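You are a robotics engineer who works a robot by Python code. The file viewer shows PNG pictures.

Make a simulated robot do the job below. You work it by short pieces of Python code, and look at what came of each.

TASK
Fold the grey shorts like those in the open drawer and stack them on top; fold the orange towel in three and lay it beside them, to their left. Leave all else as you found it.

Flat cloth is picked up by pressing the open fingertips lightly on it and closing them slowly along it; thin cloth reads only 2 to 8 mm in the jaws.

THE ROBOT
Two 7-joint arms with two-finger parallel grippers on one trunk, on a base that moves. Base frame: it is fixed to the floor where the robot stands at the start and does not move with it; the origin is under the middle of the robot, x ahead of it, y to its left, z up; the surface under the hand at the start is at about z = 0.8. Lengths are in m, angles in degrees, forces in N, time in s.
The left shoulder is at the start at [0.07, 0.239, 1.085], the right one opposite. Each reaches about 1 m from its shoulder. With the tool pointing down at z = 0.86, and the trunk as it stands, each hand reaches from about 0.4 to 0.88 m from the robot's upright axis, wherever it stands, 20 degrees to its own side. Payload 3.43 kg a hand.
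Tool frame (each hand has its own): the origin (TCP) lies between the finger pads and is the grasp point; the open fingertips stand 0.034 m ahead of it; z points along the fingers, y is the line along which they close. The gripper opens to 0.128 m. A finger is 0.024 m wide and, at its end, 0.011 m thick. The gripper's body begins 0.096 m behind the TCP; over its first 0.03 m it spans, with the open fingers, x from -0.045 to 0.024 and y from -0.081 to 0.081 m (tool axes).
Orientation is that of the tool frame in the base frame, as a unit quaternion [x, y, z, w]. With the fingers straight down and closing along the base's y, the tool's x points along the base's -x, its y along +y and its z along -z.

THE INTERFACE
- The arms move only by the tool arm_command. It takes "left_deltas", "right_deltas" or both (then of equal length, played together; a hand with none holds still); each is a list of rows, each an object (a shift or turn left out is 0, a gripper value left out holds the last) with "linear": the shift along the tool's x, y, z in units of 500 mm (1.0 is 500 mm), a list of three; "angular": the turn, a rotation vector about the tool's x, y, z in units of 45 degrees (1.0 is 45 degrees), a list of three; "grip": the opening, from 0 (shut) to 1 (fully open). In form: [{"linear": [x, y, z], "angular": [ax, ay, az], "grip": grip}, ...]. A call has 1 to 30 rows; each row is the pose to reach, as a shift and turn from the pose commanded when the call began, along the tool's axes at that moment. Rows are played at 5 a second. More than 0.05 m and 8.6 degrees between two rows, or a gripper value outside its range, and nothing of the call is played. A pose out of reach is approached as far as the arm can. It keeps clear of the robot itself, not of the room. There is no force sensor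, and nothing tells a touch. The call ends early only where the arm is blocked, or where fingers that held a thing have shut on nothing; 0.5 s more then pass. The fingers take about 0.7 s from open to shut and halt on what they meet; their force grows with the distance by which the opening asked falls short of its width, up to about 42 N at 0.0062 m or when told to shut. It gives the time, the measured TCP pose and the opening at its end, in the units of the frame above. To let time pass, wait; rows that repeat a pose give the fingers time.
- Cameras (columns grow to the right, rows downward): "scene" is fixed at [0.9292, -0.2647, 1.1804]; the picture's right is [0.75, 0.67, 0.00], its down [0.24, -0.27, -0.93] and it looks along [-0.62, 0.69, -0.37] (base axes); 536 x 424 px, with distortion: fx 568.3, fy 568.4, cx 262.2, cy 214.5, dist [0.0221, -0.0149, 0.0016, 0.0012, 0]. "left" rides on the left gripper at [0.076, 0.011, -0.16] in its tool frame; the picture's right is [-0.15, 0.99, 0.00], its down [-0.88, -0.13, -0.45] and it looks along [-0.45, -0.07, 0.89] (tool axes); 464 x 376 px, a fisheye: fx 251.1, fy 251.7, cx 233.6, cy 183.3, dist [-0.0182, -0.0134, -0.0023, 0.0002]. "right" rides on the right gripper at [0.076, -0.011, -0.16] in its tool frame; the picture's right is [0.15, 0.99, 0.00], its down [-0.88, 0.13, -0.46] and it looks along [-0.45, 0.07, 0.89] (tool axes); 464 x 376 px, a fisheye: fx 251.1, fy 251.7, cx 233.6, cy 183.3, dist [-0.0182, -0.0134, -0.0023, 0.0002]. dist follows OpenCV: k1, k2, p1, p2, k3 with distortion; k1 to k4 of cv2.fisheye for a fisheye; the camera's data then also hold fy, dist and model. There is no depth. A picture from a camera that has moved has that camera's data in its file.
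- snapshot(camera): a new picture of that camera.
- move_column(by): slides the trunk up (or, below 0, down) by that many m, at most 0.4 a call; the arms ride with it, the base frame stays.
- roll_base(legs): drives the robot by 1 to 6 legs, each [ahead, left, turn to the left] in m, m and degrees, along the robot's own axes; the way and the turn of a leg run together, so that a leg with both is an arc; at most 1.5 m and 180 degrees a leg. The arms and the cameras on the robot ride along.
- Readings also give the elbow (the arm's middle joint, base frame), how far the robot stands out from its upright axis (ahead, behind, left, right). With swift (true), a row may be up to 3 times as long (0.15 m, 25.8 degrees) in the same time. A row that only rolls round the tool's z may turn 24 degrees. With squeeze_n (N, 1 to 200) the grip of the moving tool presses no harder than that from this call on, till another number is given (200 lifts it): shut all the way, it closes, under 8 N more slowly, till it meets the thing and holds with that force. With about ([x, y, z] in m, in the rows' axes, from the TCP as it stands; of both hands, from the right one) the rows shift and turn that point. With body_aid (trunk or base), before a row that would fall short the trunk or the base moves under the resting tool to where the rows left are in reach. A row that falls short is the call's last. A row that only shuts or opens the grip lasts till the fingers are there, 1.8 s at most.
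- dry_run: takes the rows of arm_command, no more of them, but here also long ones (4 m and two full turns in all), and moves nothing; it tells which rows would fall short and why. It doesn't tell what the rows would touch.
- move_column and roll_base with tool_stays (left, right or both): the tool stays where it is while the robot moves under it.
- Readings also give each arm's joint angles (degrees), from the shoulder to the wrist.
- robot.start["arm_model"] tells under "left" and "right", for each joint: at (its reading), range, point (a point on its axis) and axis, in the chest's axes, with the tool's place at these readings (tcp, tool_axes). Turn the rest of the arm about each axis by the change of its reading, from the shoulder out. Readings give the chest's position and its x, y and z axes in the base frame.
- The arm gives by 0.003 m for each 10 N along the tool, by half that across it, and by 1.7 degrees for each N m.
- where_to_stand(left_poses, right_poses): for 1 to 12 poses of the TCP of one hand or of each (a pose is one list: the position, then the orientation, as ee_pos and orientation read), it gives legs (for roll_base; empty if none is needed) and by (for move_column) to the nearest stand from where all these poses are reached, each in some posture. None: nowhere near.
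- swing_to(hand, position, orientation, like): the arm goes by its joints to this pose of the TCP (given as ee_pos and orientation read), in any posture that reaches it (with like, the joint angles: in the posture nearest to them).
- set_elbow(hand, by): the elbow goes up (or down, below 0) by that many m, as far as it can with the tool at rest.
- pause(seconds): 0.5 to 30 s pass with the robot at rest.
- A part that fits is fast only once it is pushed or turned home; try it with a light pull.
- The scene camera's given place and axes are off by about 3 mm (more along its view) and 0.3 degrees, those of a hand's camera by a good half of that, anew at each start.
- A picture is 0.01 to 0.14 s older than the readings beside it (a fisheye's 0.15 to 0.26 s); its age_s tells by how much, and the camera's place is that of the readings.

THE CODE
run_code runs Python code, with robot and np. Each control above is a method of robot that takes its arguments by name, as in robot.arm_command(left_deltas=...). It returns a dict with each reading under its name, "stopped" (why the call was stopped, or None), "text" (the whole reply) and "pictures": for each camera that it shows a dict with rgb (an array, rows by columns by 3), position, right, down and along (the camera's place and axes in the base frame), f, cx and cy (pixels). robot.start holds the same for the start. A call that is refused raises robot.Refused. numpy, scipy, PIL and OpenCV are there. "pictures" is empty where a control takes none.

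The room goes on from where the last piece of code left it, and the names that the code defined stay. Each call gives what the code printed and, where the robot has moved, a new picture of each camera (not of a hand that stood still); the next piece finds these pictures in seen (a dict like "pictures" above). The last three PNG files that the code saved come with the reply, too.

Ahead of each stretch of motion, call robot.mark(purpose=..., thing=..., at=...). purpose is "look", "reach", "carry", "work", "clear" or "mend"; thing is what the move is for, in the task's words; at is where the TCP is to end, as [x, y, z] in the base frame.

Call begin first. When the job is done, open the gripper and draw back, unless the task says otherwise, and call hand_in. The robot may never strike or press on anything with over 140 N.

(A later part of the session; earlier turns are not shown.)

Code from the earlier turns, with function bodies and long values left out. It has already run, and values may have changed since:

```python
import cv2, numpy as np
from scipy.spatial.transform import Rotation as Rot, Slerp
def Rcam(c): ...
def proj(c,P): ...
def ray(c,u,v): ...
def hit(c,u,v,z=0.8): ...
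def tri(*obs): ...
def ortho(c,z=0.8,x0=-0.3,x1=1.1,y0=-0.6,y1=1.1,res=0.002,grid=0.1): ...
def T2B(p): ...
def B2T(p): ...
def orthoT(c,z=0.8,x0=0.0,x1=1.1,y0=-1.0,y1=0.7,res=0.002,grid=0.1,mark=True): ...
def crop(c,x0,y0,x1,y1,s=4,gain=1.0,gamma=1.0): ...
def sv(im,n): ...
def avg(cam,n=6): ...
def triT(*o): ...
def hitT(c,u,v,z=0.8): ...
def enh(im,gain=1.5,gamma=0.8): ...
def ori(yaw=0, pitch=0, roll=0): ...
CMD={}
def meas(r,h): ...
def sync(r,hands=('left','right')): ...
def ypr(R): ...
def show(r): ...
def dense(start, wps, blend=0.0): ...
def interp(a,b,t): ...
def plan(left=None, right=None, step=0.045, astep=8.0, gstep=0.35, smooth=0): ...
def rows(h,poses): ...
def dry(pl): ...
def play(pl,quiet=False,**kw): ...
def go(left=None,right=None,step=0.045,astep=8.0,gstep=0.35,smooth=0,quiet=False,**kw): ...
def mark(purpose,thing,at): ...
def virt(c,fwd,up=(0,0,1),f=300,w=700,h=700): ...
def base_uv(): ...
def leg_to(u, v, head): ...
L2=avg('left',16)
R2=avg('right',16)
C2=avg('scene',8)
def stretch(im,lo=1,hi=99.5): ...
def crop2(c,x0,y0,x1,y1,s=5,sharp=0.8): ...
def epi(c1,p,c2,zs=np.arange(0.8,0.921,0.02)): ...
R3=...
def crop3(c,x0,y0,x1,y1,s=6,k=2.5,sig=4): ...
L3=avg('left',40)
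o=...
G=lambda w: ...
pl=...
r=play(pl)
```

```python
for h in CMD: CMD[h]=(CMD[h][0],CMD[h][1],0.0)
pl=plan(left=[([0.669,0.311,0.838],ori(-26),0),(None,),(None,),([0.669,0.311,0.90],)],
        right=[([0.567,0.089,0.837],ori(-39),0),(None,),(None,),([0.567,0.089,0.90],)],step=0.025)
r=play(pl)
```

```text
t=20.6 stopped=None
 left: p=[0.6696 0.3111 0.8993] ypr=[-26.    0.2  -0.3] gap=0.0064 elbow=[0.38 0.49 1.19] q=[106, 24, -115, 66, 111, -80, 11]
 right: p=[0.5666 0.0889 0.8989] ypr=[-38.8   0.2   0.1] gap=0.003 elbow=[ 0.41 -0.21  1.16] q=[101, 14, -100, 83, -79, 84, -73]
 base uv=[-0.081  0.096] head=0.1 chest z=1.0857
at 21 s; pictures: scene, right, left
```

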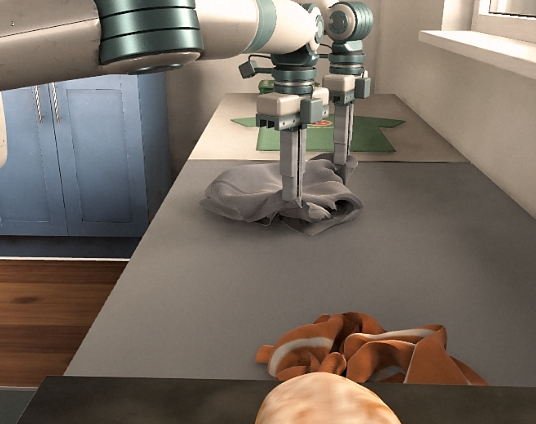

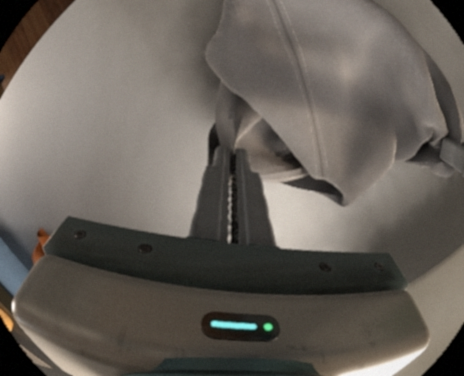

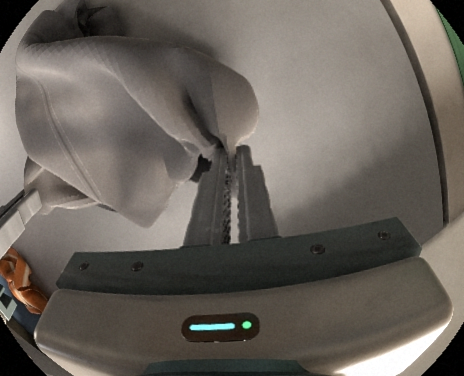

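```python
mark('work','grey shorts',[0.63,0.29,1.40])
pl=plan(left=[([0.63,0.29,1.06],ori(-60))],right=[([0.52,0.08,1.06],ori(0))],step=0.035)
r=dry(pl)
if 'short' not in r['text']:
    r=play(pl,quiet=True)
    r=robot.move_column(by=0.33); sync(r); show(r)
```

```text
5 rows: every row is in reach
t=27.6 stopped=None
 left: p=[0.6301 0.2903 1.388 ] ypr=[-60.1  -0.1  -0.1] gap=0.0062 elbow=[0.35 0.49 1.59] q=[117, 24, -108, 69, 115, -94, -19]
 right: p=[0.5206 0.0798 1.3884] ypr=[-0.2  0.1  0.2] gap=0.0031 elbow=[ 0.38 -0.23  1.57] q=[112, 16, -90, 86, -70, 97, -108]
 base uv=[-0.081  0.096] head=0.1 chest z=1.4155
at 28 s; pictures: scene, right, left
```

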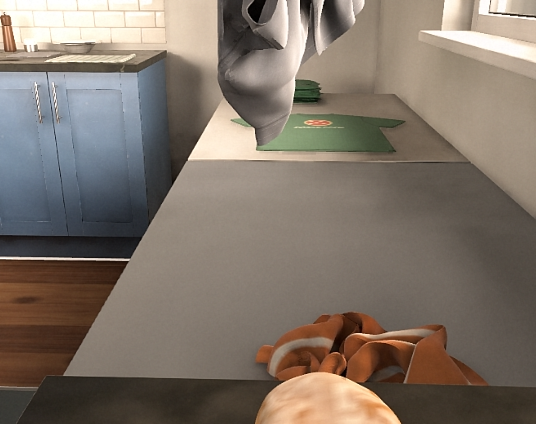

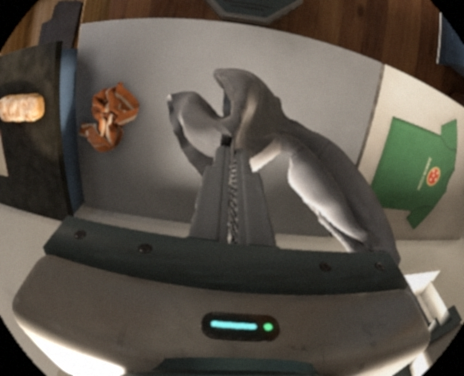

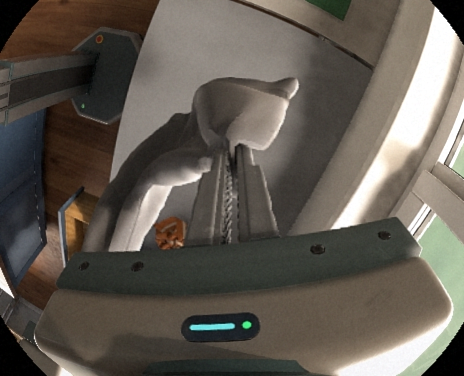

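```python
C4=avg('scene',8); L4=avg('left',8); R4=avg('right',8)
sv(crop2(C4,195,0,385,165,6),'a'); sv(crop2(R4,150,50,410,270,4),'b'); sv(crop2(L4,70,60,320,270,4),'c')
def hitV(c,x,y,v):
    D=B2T(ray(c,x,y)); o=B2T(c['position']); return (o+D*(v-o[1])/D[1]).round(3)
print(hitV(C4,262,146,0.15),hitV(C4,362,10,0.33),hitV(C4,320,55,0.33))
```

```text
[0.511 0.15  0.934] [0.689 0.33  1.147] [0.615 0.33  1.067]
at 31 s; pictures: a.png, b.png, c.png
```

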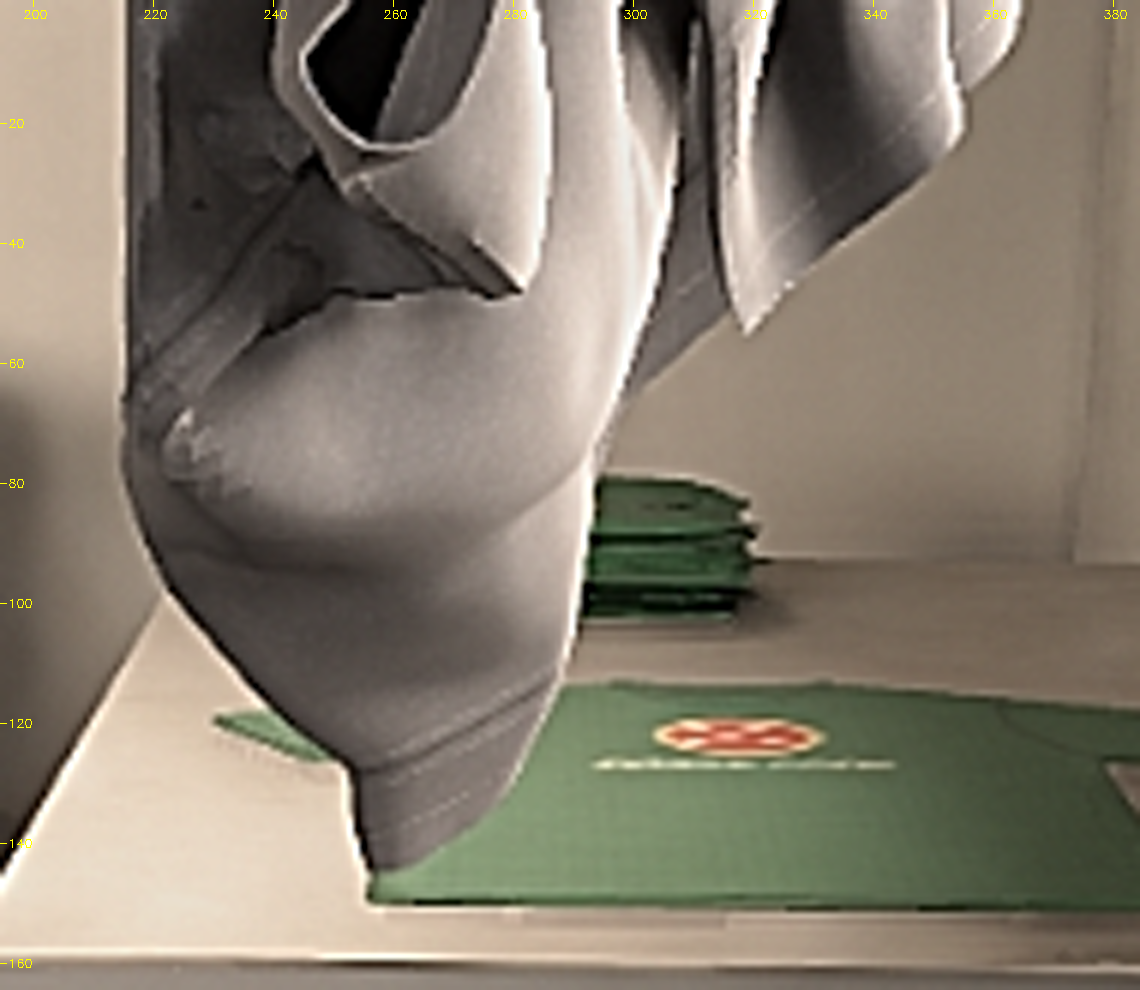

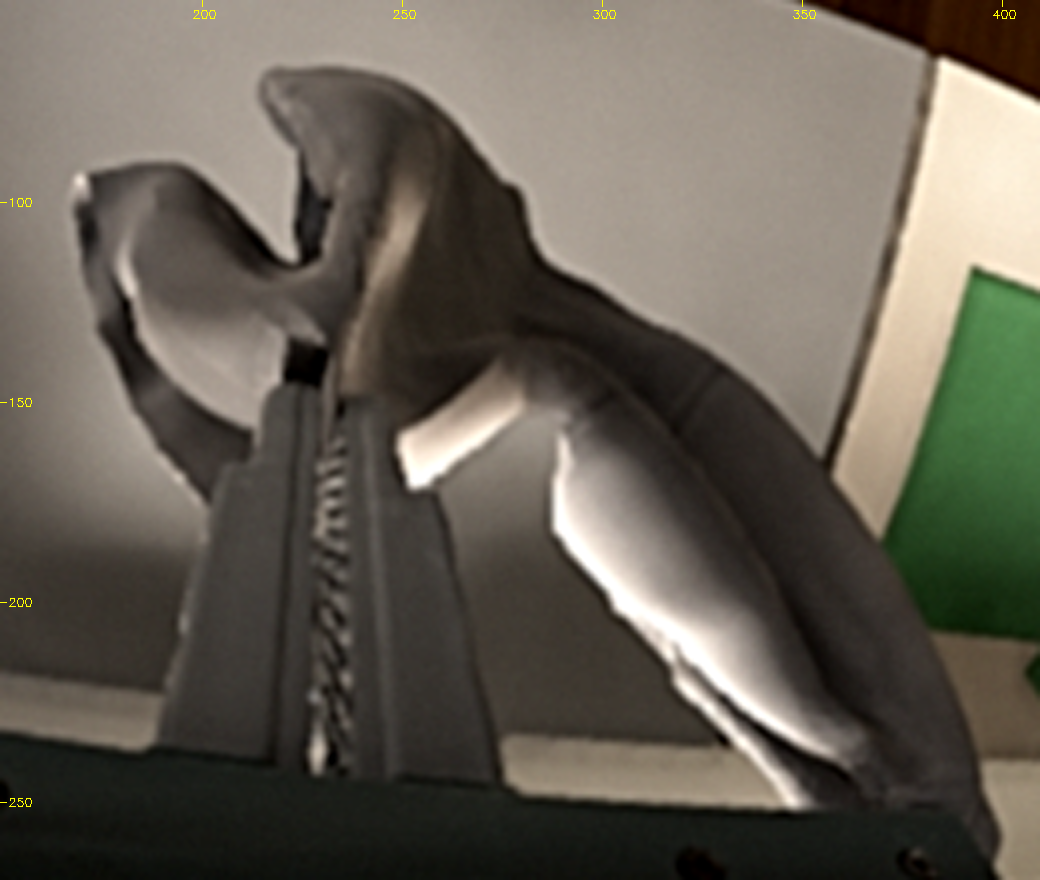

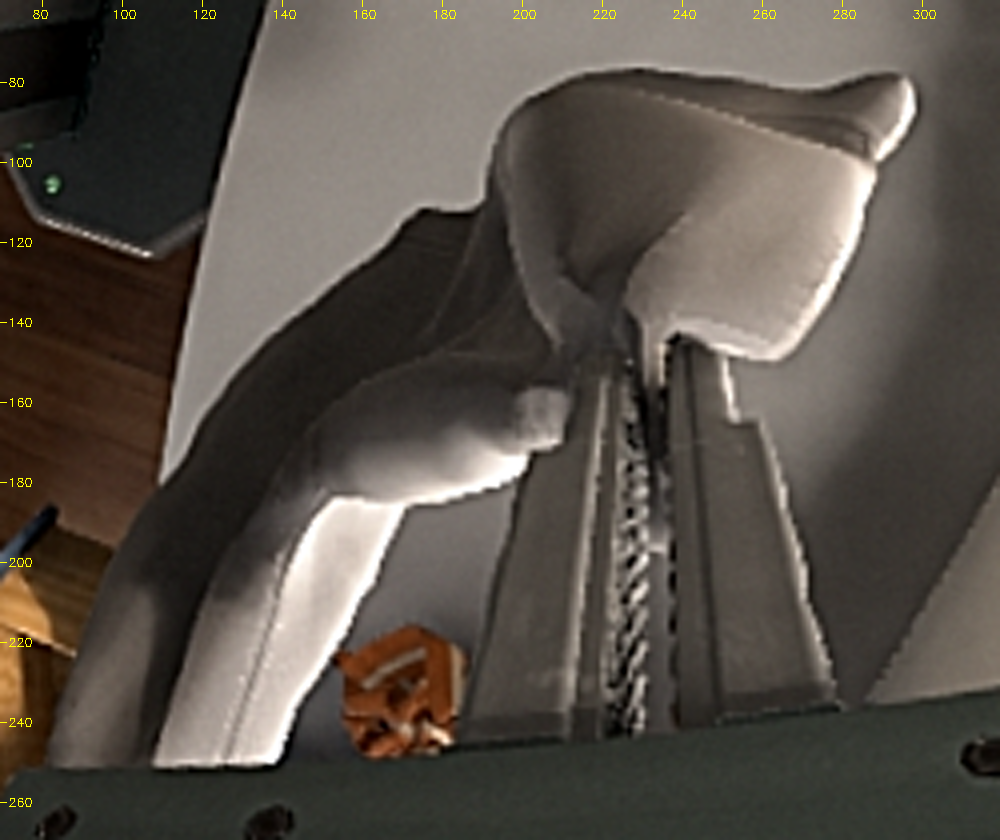

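```python
def oriT(yaw,tu=0,tv=0):
    # yaw about the vertical, then lean the fingers toward +u (tu) and +v (tv)
    return Rot.from_euler('y',-tu,degrees=True)*Rot.from_euler('x',tv,degrees=True)*ori(yaw)
mark('work','grey shorts',[0.38,0.275,0.875])
r=robot.move_column(by=-0.10); sync(r)
W=[(0.72,1.29,15),(0.82,1.26,28),(0.66,1.14,16),(0.50,1.00,3),(0.38,0.875,-10)]
pl=plan(left=[([u,0.275,z],oriT(-50,t)) for u,z,t in W],right=[([u,0.065,z],oriT(30,t)) for u,z,t in W],step=[0.04,0.035,0.035,0.035,0.03],smooth=1)
r=dry(pl)
if 'short' not in r['text']: r=play(pl)
```

```text
28 rows: right hand would fall short: row 8 (row 8: joint 7 at its end (1 is at the shoulder); short by 0.017 m and 2.0 degrees; another posture of the arm reaches the last pose; with body_aid the robot looks for a place from which the rows are in reach)
at 34 s; pictures: scene, right, left
```

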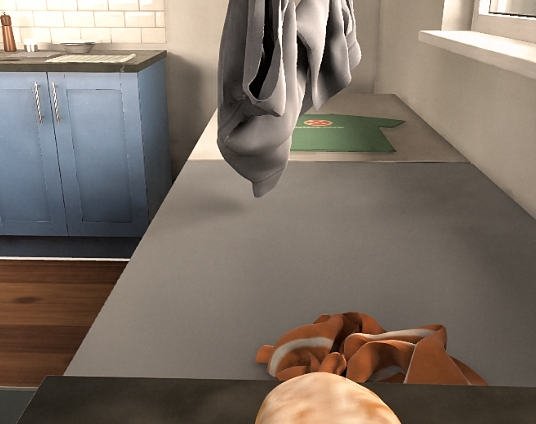

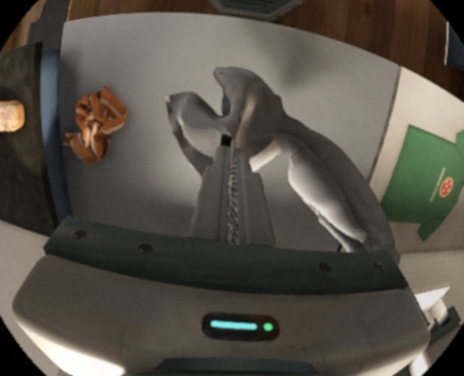

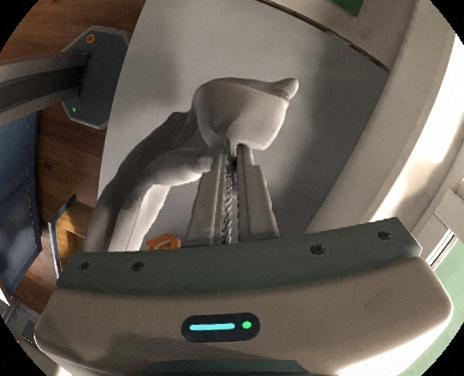

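```python
C5=avg('scene',4)
c5=dict(C5); c5['position']=np.array(C5['position'])+[0,0,0.1]
print('lowest',triT((C4,256,145),(c5,255,197)))
W=[(0.72,1.29,15,10),(0.81,1.26,26,10),(0.66,1.14,16,20),(0.50,1.00,3,30),(0.38,0.875,-10,35)]
pl=plan(left=[([u,0.275,z],oriT(-50,t)) for u,z,t,y in W],right=[([u,0.065,z],oriT(y,t)) for u,z,t,y in W],step=[0.04,0.035,0.035,0.035,0.03],smooth=1)
r=dry(pl)
if 'short' not in r['text']: r=play(pl)
```

```text
lowest (array([0.497, 0.206, 0.921]), array([0.0011, 0.0011]))
28 rows: every row is in reach
t=41.6 stopped=None
 left: p=[0.3812 0.2754 0.8735] ypr=[-50.3  -6.1  -7.6] gap=0.0061 elbow=[0.36 0.55 1.29] q=[89, 34, -124, 114, 84, -60, 29]
 right: p=[0.38   0.0643 0.8745] ypr=[35.8 -8.7  5.7] gap=0.003 elbow=[ 0.4  -0.25  1.23] q=[79, 19, -110, 106, -96, 71, -127]
 base uv=[-0.081  0.096] head=0.1 chest z=1.3157
at 42 s; pictures: scene, right, left
```

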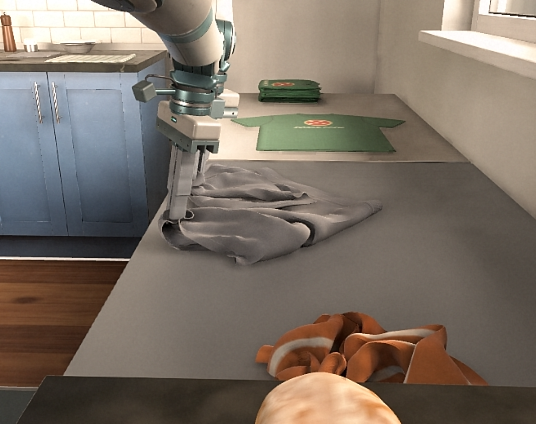

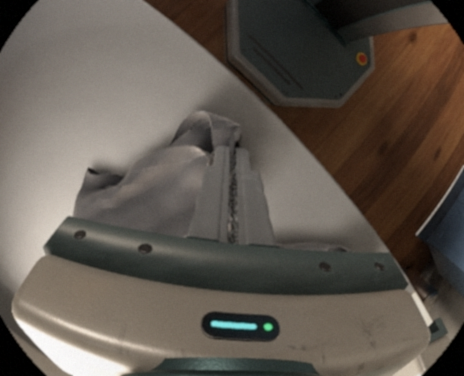

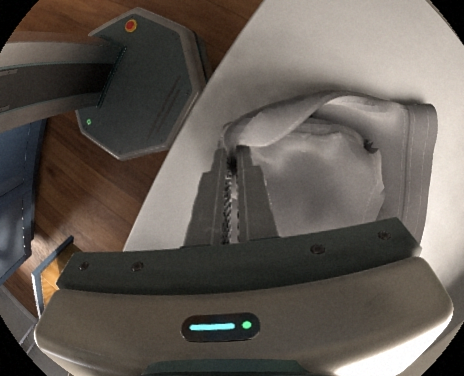

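```python
mark('clear','grey shorts',[0.56,0.33,1.14])
pl=plan(left=[([0.375,0.275,0.855],),(None,None,G(0.04)),([0.385,0.28,0.95],oriT(-40),G(0.06)),([0.58,0.33,1.15],ori(0),1.0)],
        right=[([0.375,0.065,0.855],),(None,None,G(0.04)),([0.385,0.06,0.95],oriT(28),G(0.06)),([0.55,0.0,1.15],ori(0),1.0)],gstep=0.2)
r=dry(pl)
if 'short' not in r['text']:
    r=play(pl)
    L6=avg('left',12); R6=avg('right',12); C6=avg('scene',6)
    sv(orthoT(dict(L6,rgb=stretch(L6['rgb'],15,97)),0.81,x0=0.28,x1=0.92,y0=-0.2,y1=0.55,res=0.0008,grid=0.05),'a')
    sv(orthoT(dict(R6,rgb=stretch(R6['rgb'],15,97)),0.81,x0=0.28,x1=0.92,y0=-0.2,y1=0.55,res=0.0008,grid=0.05),'b')
    sv(crop2(C6,145,150,395,275,4),'c')
```

```text
13 rows: every row is in reach
t=45.3 stopped=None
 left: p=[0.5803 0.3299 1.1497] ypr=[ 0.1 -0.  -0.1] gap=0.128 elbow=[0.33 0.56 1.44] q=[112, 36, -113, 90, 107, -80, 49]
 right: p=[ 5.5010e-01 -2.0000e-04  1.1496e+00] ypr=[ 0.3 -0.3 -0. ] gap=0.128 elbow=[ 0.38 -0.3   1.39] q=[102, 26, -97, 93, -79, 88, -114]
 base uv=[-0.081  0.096] head=0.1 chest z=1.3141
at 45 s; pictures: scene, right, left, a.png, b.png, c.png
```

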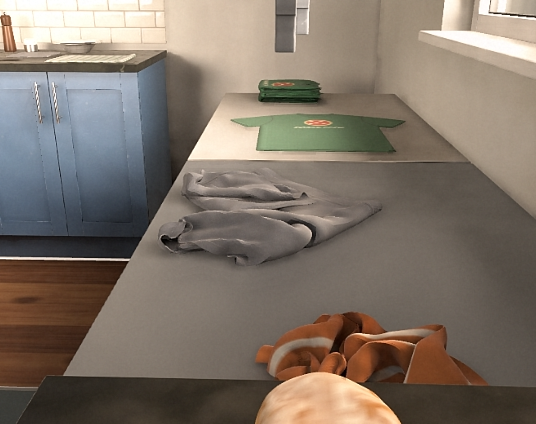

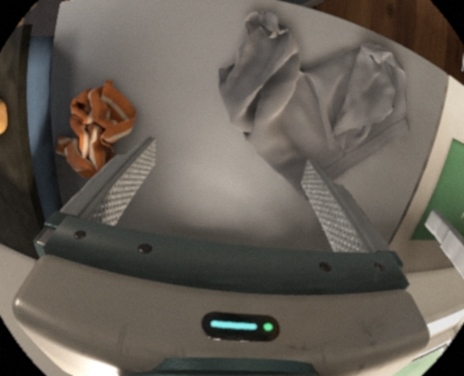

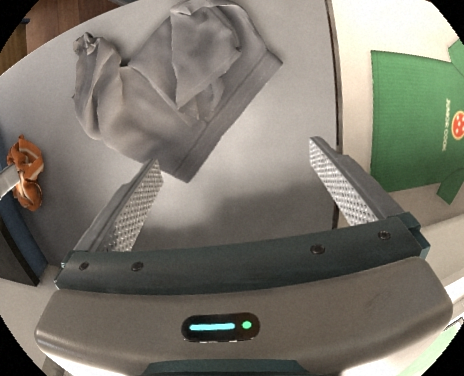

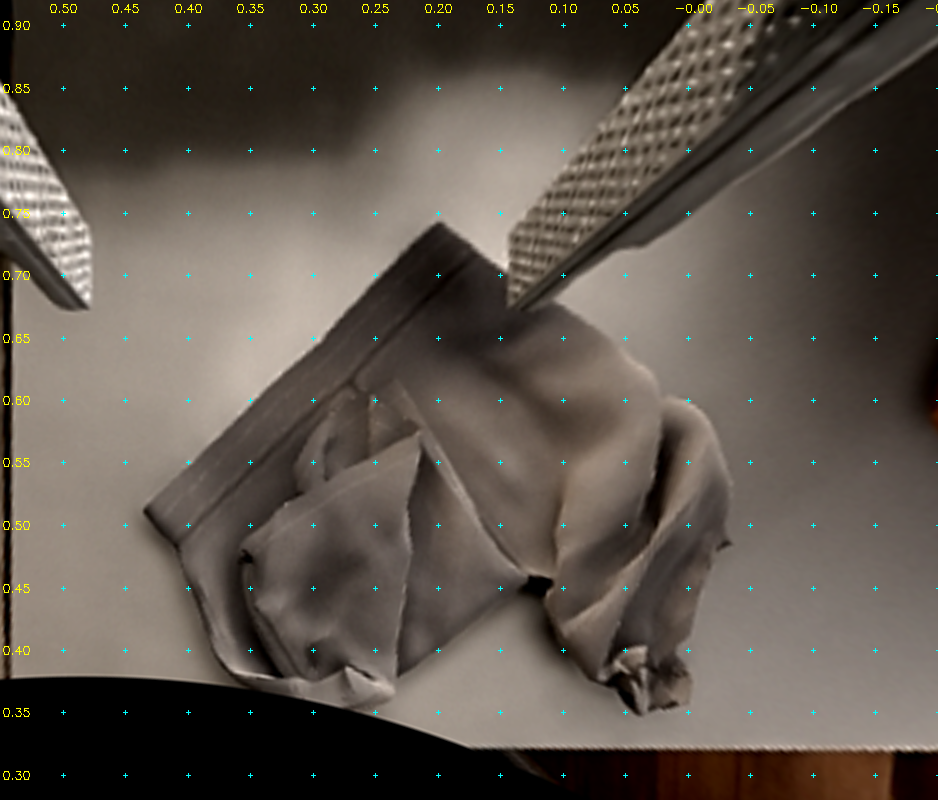

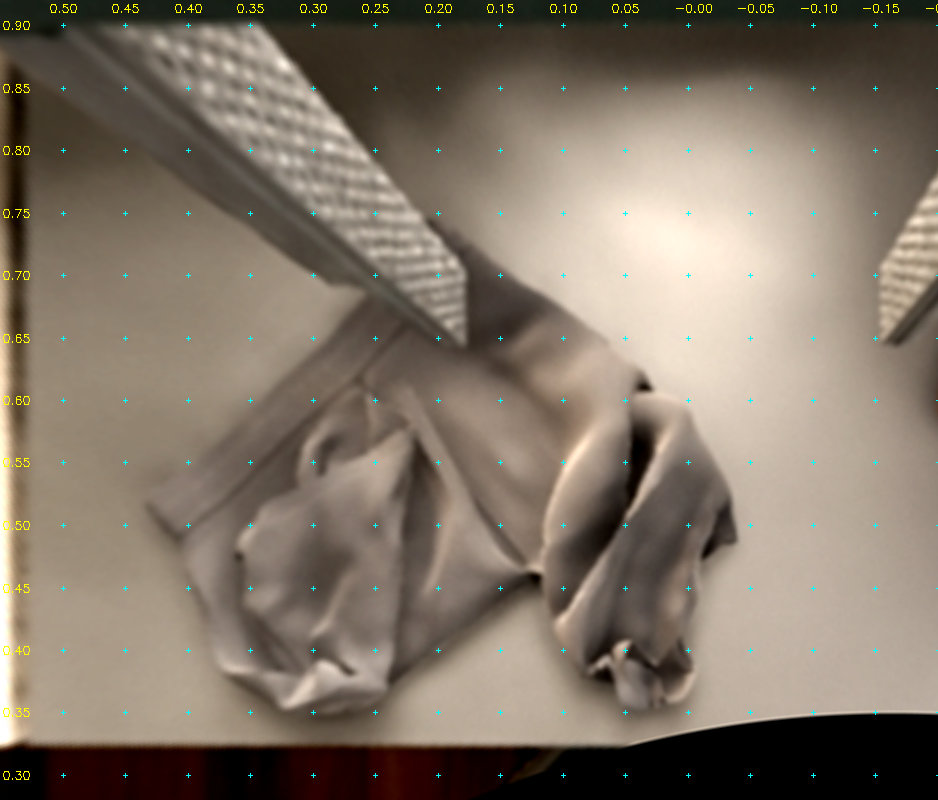

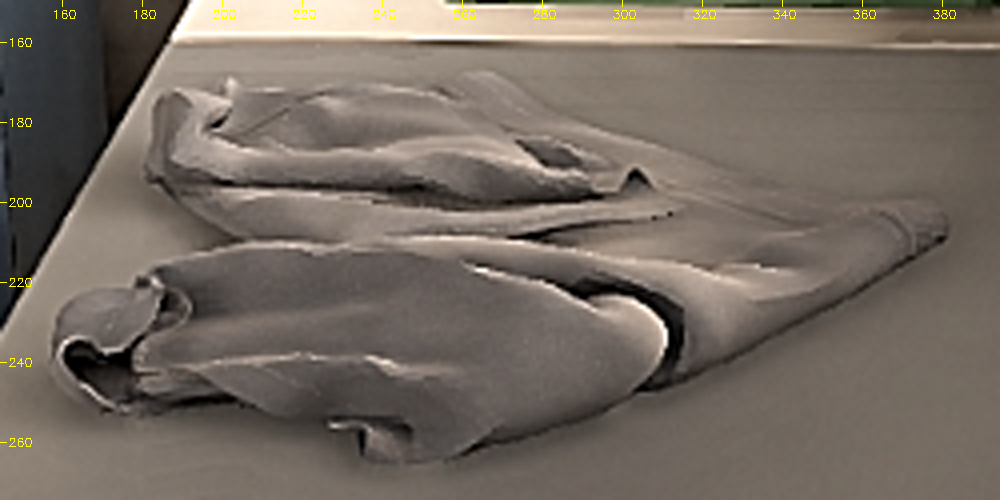

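```python
sv(crop2(L6,60,0,300,200,4),'c')
pl=plan(left=[([0.66,0.26,1.06],ori(-62)),([0.712,0.20,0.95],ori(-125),G(0.07))],
        right=[([0.53,-0.02,1.06],ori(-90)),([0.51,-0.03,0.95],ori(-180),G(0.07))],astep=8.4)
r=dry(pl)
```

```text
22 rows: every row is in reach
at 45 s; pictures: scene, c.png
```

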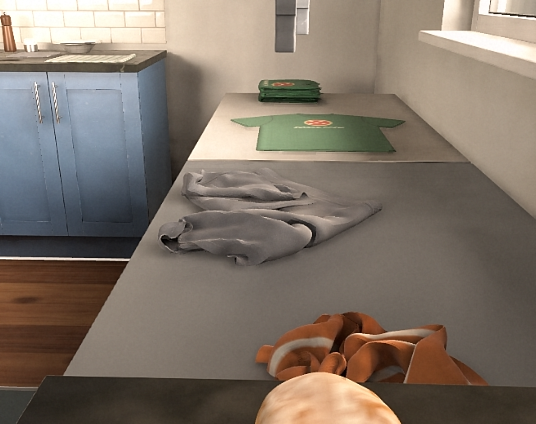

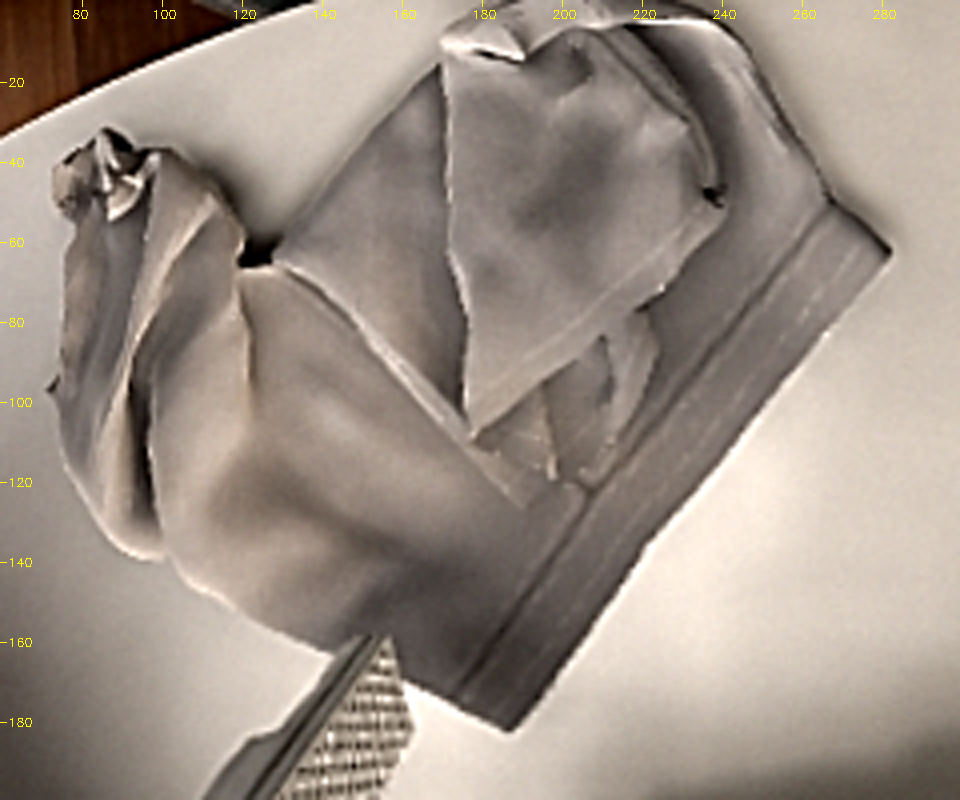

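```python
mark('reach','grey shorts',[0.712,0.20,0.95])
r=play(pl)
L7=avg('left',12); R7=avg('right',12); C7=avg('scene',6)
sv(crop2(R7,120,0,380,250,4),'a'); sv(crop2(L7,60,0,380,250,3),'b')
sv(orthoT(dict(R7,rgb=stretch(R7['rgb'],15,97)),0.805,x0=0.33,x1=0.68,y0=-0.15,y1=0.2,res=0.0004,grid=0.025),'c')
```

```text
t=50.9 stopped=None
 left: p=[0.7137 0.2007 0.9491] ypr=[-1.247e+02 -1.000e-01  1.000e-01] gap=0.0698 elbow=[0.41 0.35 1.27] q=[85, 6, -105, 40, 99, -76, -92]
 right: p=[ 0.5107 -0.0303  0.9494] ypr=[-1.798e+02 -1.000e-01  1.000e-01] gap=0.0697 elbow=[ 0.38 -0.32  1.31] q=[92, 28, -112, 101, -93, 69, 73]
 base uv=[-0.081  0.096] head=0.1 chest z=1.3129
at 51 s; pictures: scene, right, left, a.png, b.png, c.png
```

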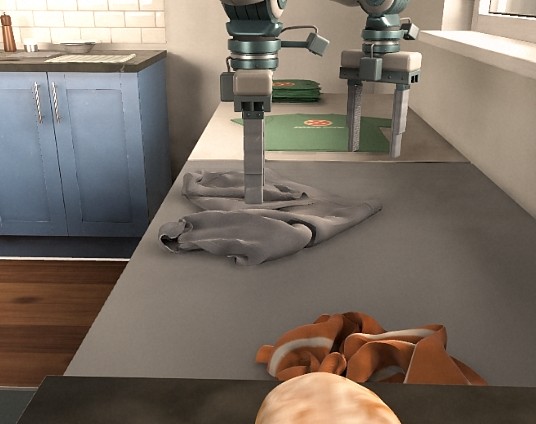

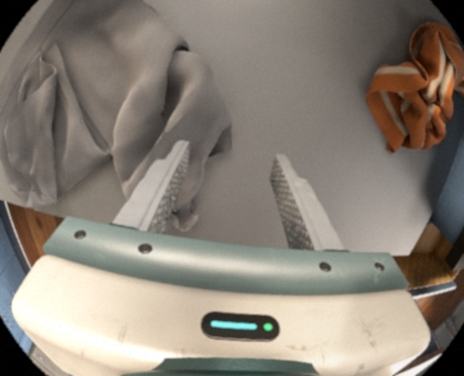

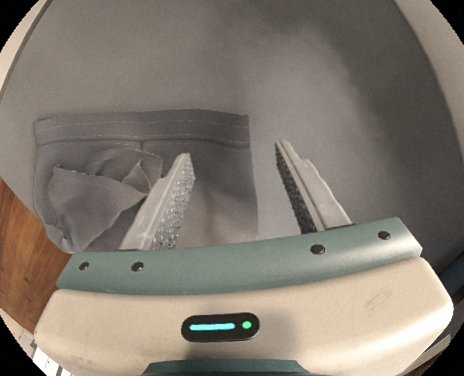

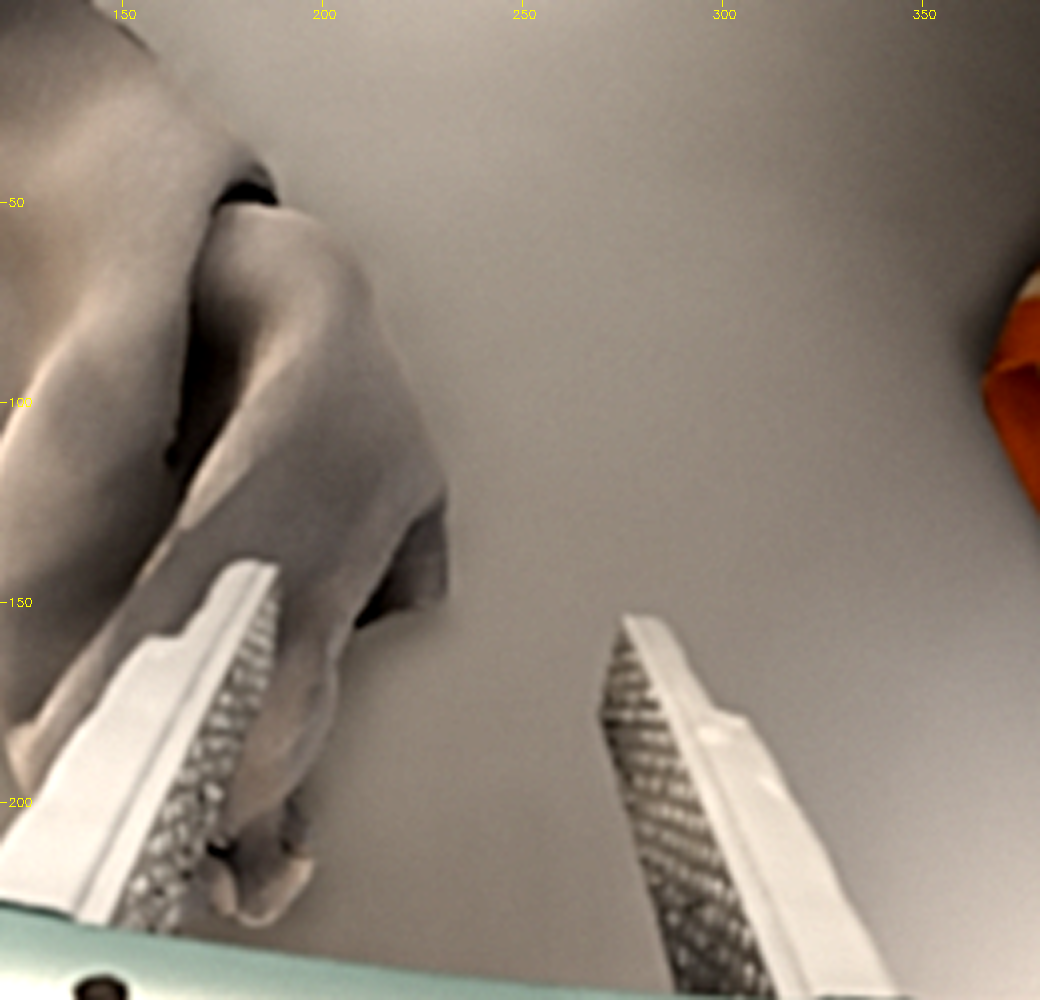

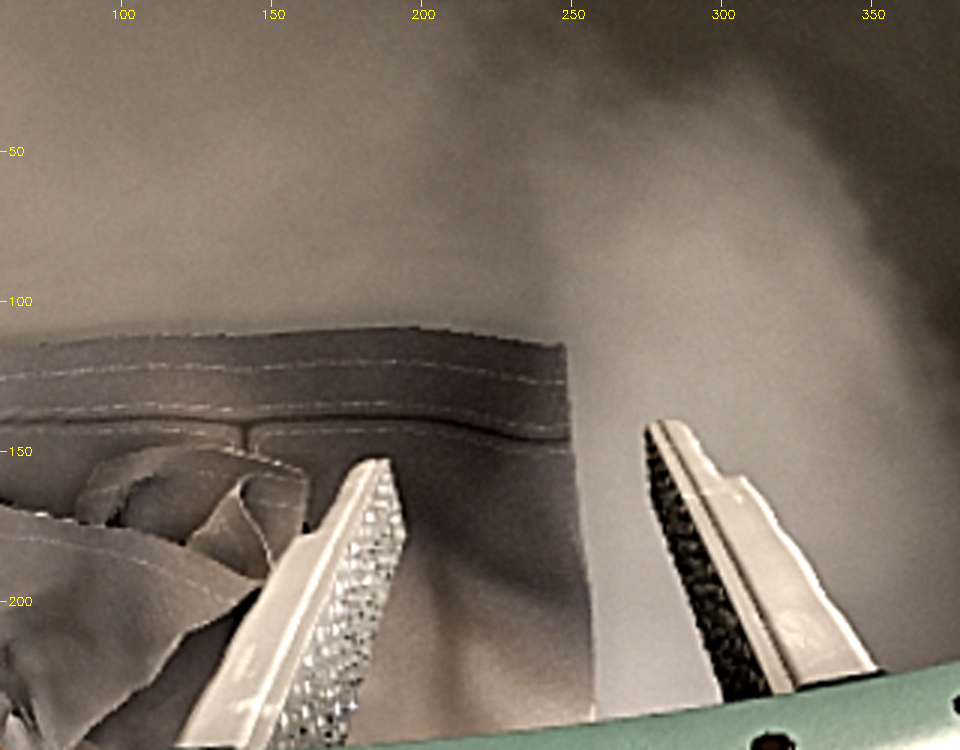

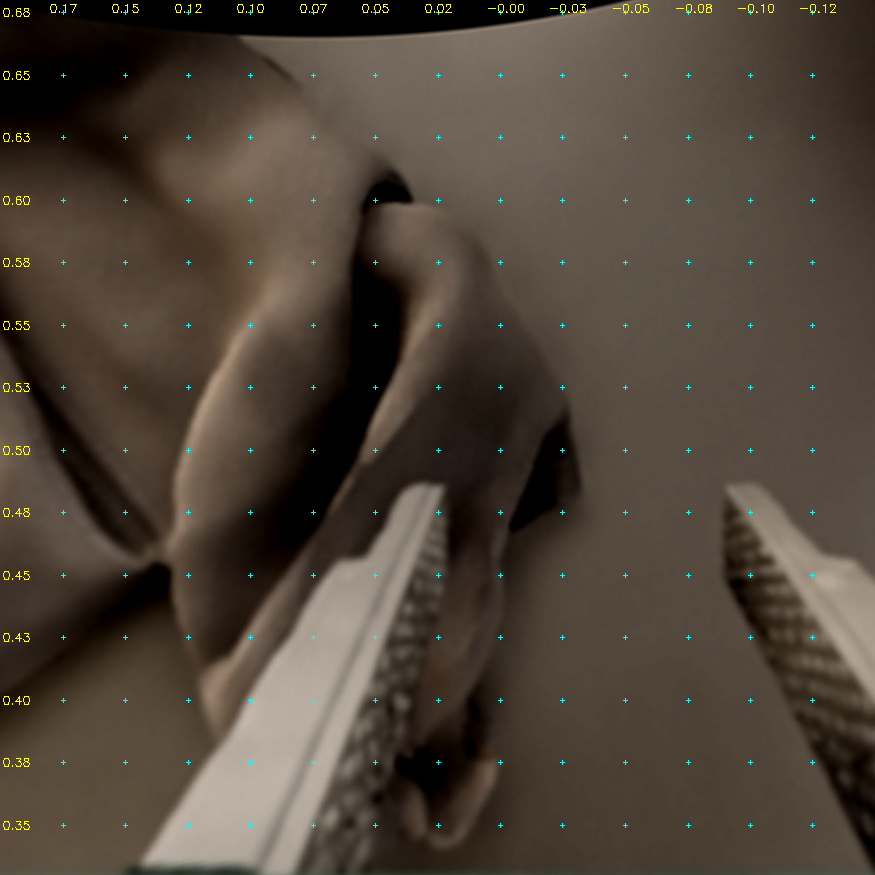

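```python
print('W1',hitT(L7,248,115,0.804),hitT(L6,186.5,182,0.804),'W2',hitT(L7,34,122,0.804),hitT(L6,282,62,0.804))
mark('reach','grey shorts',[0.52,0.40,0.93])
r=robot.roll_base(legs=[leg_to(-0.02,0.05,30)]); sync(r); show(r)
pl=plan(left=[([0.516,0.403,0.925],ori(-46),G(0.045))],right=[([0.711,0.203,0.925],ori(-46),G(0.045))],astep=8.4)
r=dry(pl)
if 'short' not in r['text']:
    r=play(pl)
    L8=avg('left',8); R8=avg('right',8)
    sv(orthoT(dict(L8,rgb=stretch(L8['rgb'],10,97)),0.804,x0=0.4,x1=0.65,y0=0.25,y1=0.52,res=0.0004,grid=0.02),'a')
    sv(orthoT(dict(R8,rgb=stretch(R8['rgb'],10,97)),0.804,x0=0.58,x1=0.83,y0=0.08,y1=0.35,res=0.0004,grid=0.02),'b')
```

```text
W1 [0.738 0.199 0.804] [0.744 0.196 0.804] W2 [0.503 0.439 0.804] [0.511 0.436 0.804]
t=52.9 stopped=None
 left: p=[0.6105 0.548  0.9499] ypr=[-94.1  -0.1   0.2] gap=0.0698 elbow=[0.28 0.53 1.27] q=[85, 6, -105, 40, 99, -76, -92]
 right: p=[0.5535 0.2454 0.95  ] ypr=[-1.491e+02 -2.000e-01  1.000e-01] gap=0.0697 elbow=[ 0.59 -0.07  1.31] q=[92, 28, -112, 101, -93, 69, 73]
 base uv=[-0.02   0.053] head=30.7 chest z=1.313
13 rows: every row is in reach
t=56.7 stopped=None
 left: p=[0.516  0.4026 0.9249] ypr=[-46.3  -0.    0.2] gap=0.0468 elbow=[0.25 0.57 1.29] q=[88, 13, -112, 83, 91, -68, -7]
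 right: p=[0.7116 0.2026 0.9248] ypr=[-46.    0.2   0.1] gap=0.0467 elbow=[ 0.59 -0.09  1.28] q=[87, 32, -110, 76, -88, 69, -59]
 base uv=[-0.02   0.053] head=30.6 chest z=1.3135
at 57 s; pictures: scene, right, left, a.png, b.png
```

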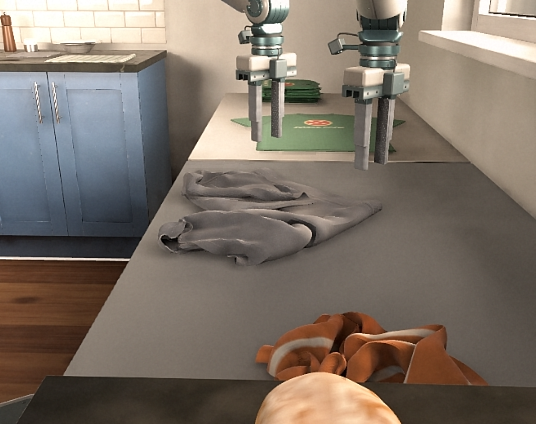

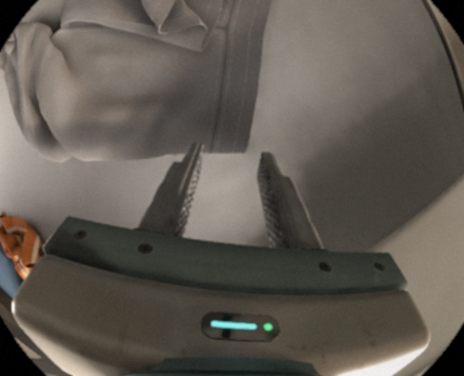

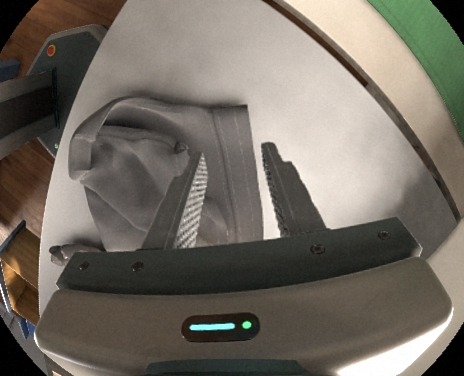

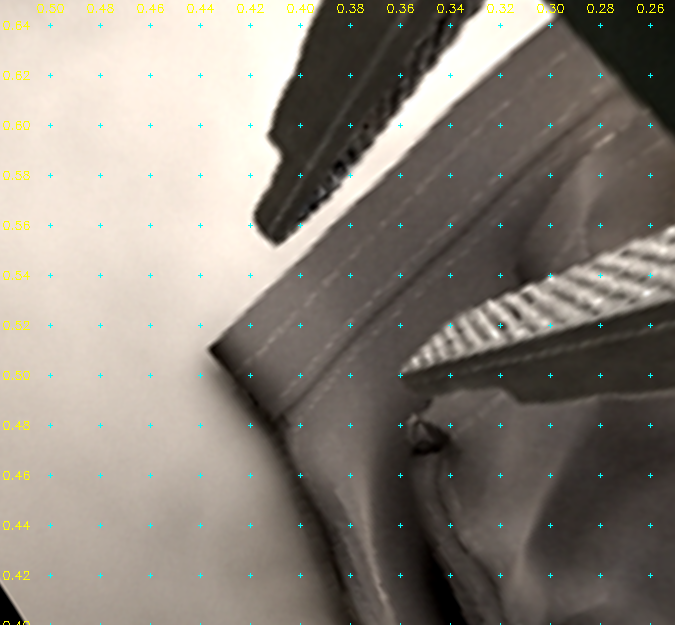

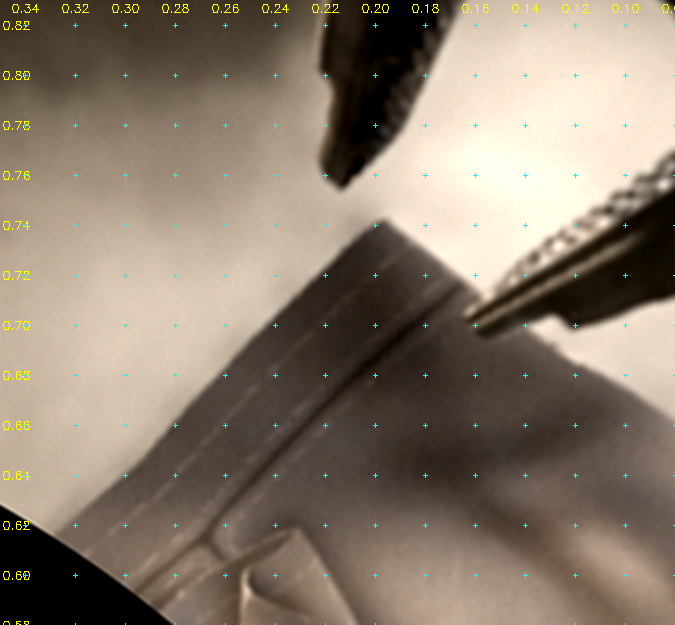

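```python
def pinch(targets,w=0.045,zc=0.834,rate=0.007,lift=0.04):
    # targets: {hand:(u,v,R)}; the point between the fingertips goes to (u,v)
    def tcp(u,v,R,z): 
        a=R.apply([0,0,0.034]); return np.array([u-a[0],v-a[1],z-0.034-a[2]])
    P={h:tcp(*t,zc) for h,t in targets.items()}
    r=go(**{h:[(P[h]+[0,0,0.025],targets[h][2],G(w)),(P[h],)] for h in P},step=[0.035,0.0125],quiet=True)
    print('contact dz',{h:round(meas(r,h)[0][2]-P[h][2],4) for h in P})
    r=go(**{h:[(P[h]+[0,0,0.001],None,0.0),(None,)] for h in P},gstep=G(rate),quiet=True)
    if r['stopped']:
        for h in P: CMD[h]=(CMD[h][0],CMD[h][1],0.0)
        r=go(**{h:[(P[h]+[0,0,0.002],targets[h][2],0.0),(None,),(None,)] for h in P},quiet=True)
    if lift: r=go(**{h:[(P[h]+[0,0,lift],)] for h in P},step=0.02,quiet=True)
    show(r); return r
mark('reach','grey shorts',[0.511,0.406,0.834])
r=pinch({'left':(0.511,0.406,ori(-47,0,-5)),'right':(0.712,0.199,ori(-47,0,-5))})
```

```text
contact dz {'left': np.float64(0.0027), 'right': np.float64(0.0035)}
!! stopped/short 0.0042 time_s: 61.2
left_ee_pos: [0.1354, 0.6416, 0.8364]
left_orientation: [0.064, 0.997, -0.045, 0.0]
left_finger_gap: 0.0193
left_joint angles: [79.2, 11.1, -111.6, 70.9, 92.4, -65.3, -17.4]
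left_elbow: [-0.161, 0.585, 1.222]
right_ee_pos: [0.4221, 0.6105, 0.8391]
right_orientation: [0.063, 0.997, -0.048, -0.002]
right_finger_gap: 0.0174
right_joint angles: [78.7, 25.4, -109.4, 60.5, -85.0, 68.8, -67.1]
right_elbow: [0.478, 0.329, 1.224]
left joints allow a turn about the tool's z of: [150.0, -190.0]
right joints allow a turn about the tool's z of: [240.0, -100.0]
trunk travel left (down, up): [-0.794, 0.146]
robot x, y, heading: [-0.0492, 0.028, 70.2]
stands out: [0.79, 0.3, 0.38, 0.48]
chest position: [-0.0467, 0.0336, 1.3134]
chest axes: [[0.3366, 0.9416, -0.0046], [-0.9416, 0.3366, 0.0005], [0.002, 0.0041, 1.0]]
stopped in row 4 (right hand): the held thing left the tool; the commanded pose is now the measured one
t=64.0 stopped=None
 left: p=[0.5134 0.4076 0.873 ] ypr=[-47.   -0.1  -4.9] gap=0.0041 elbow=[0.25 0.56 1.25] q=[82, 12, -110, 75, 93, -68, -15]
 right: p=[0.7141 0.1998 0.8731] ypr=[-47.1  -0.1  -4.9] gap=0.0102 elbow=[ 0.58 -0.07  1.25] q=[82, 28, -109, 65, -85, 71, -65]
 base uv=[-0.02   0.053] head=30.6 chest z=1.3135
at 64 s; pictures: scene, right, left
```

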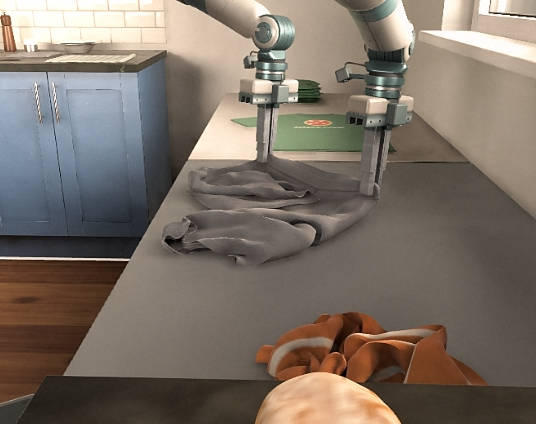

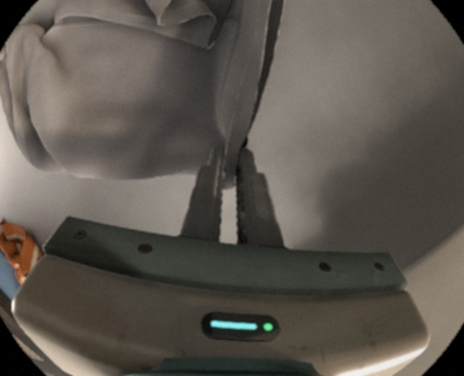

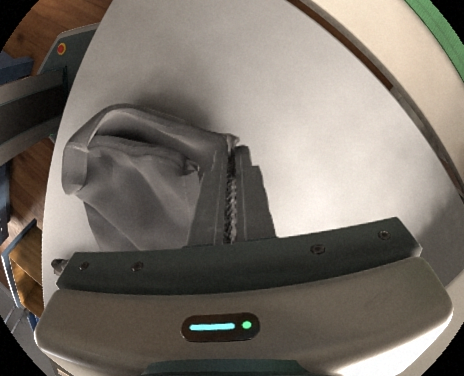

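```python
def pair(c,a,d,z,tv=0,dy=0):
    # waist held: centre c, line direction a (left->right hand), spacing d
    e=np.array([np.cos(np.radians(a)),np.sin(np.radians(a))]); c=np.array(c)
    R=ori(a+dy,0,tv)
    return ([*(c-e*d/2),z],R),([*(c+e*d/2),z],R)
Ws=[pair((0.60,0.24),-38,0.29,1.05),pair((0.60,0.12),-18,0.29,1.24),pair((0.60,0.02),0,0.29,1.33)]
pl=plan(left=[w[0] for w in Ws],right=[w[1] for w in Ws],step=0.04,smooth=1)
r=dry(pl)
if 'short' not in r['text']:
    mark('work','grey shorts',Ws[-1][0][0]); r=play(pl)
    sv(crop2(avg('scene',4),130,0,460,280,3),'a')
```

```text
17 rows: every row is in reach
t=68.8 stopped=None
 left: p=[0.4545 0.0184 1.3288] ypr=[ 0.  -0.2  0.1] gap=0.0041 elbow=[0.28 0.31 1.55] q=[126, -19, -87, 75, 126, -90, 64]
 right: p=[0.7434 0.0176 1.3283] ypr=[ 0.1 -0.  -0.1] gap=0.0102 elbow=[ 0.55 -0.24  1.46] q=[121, 49, -101, 77, -74, 106, -121]
 base uv=[-0.02   0.053] head=30.6 chest z=1.3141
at 71 s; pictures: scene, right, left, a.png
```

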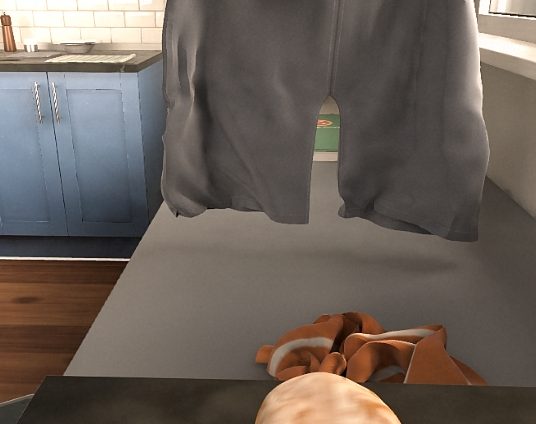

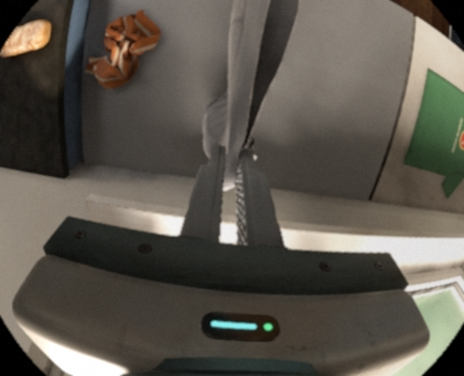

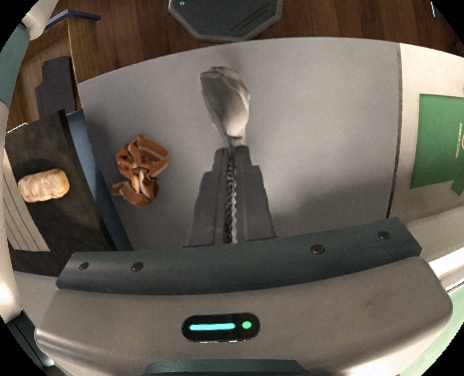

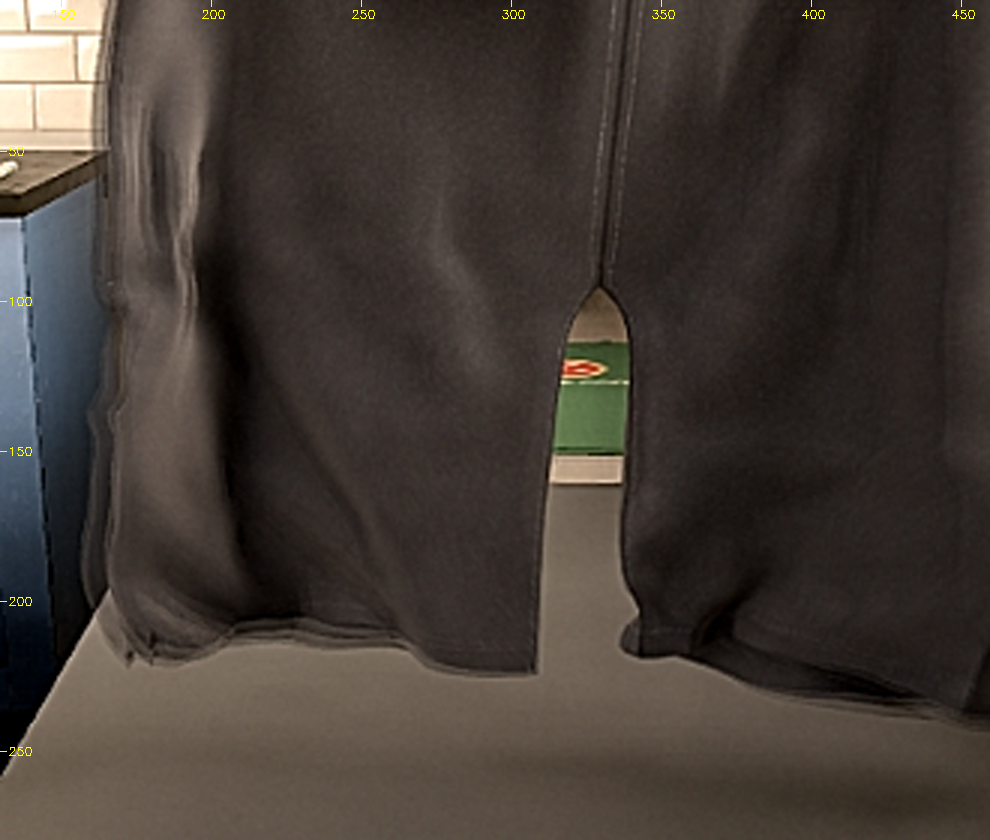

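```python
C9=robot.snapshot(camera='scene')['pictures']['scene']
sv(crop2(dict(C9,rgb=enh(C9['rgb'],1.5,0.7)),140,0,510,260,3,0.3),'a')
for p in [(176,217),(309,224),(340,218),(478,242),(330,95),(163,190),(488,150)]: print(p,hitV(C9,*p,0.018))
L9=robot.snapshot(camera='left')['pictures']['left']; R9=robot.snapshot(camera='right')['pictures']['right']
sv(crop2(L9,170,50,290,170,6),'b'); sv(crop2(R9,170,0,330,200,4),'c')
```

```text
(176, 217) [0.382 0.018 0.854]
(309, 224) [0.589 0.018 0.846]
(340, 218) [0.636 0.018 0.856]
(478, 242) [0.849 0.018 0.82 ]
(330, 95) [0.612 0.018 1.043]
(163, 190) [0.365 0.018 0.898]
(488, 150) [0.843 0.018 0.966]
at 76 s; pictures: a.png, b.png, c.png
```

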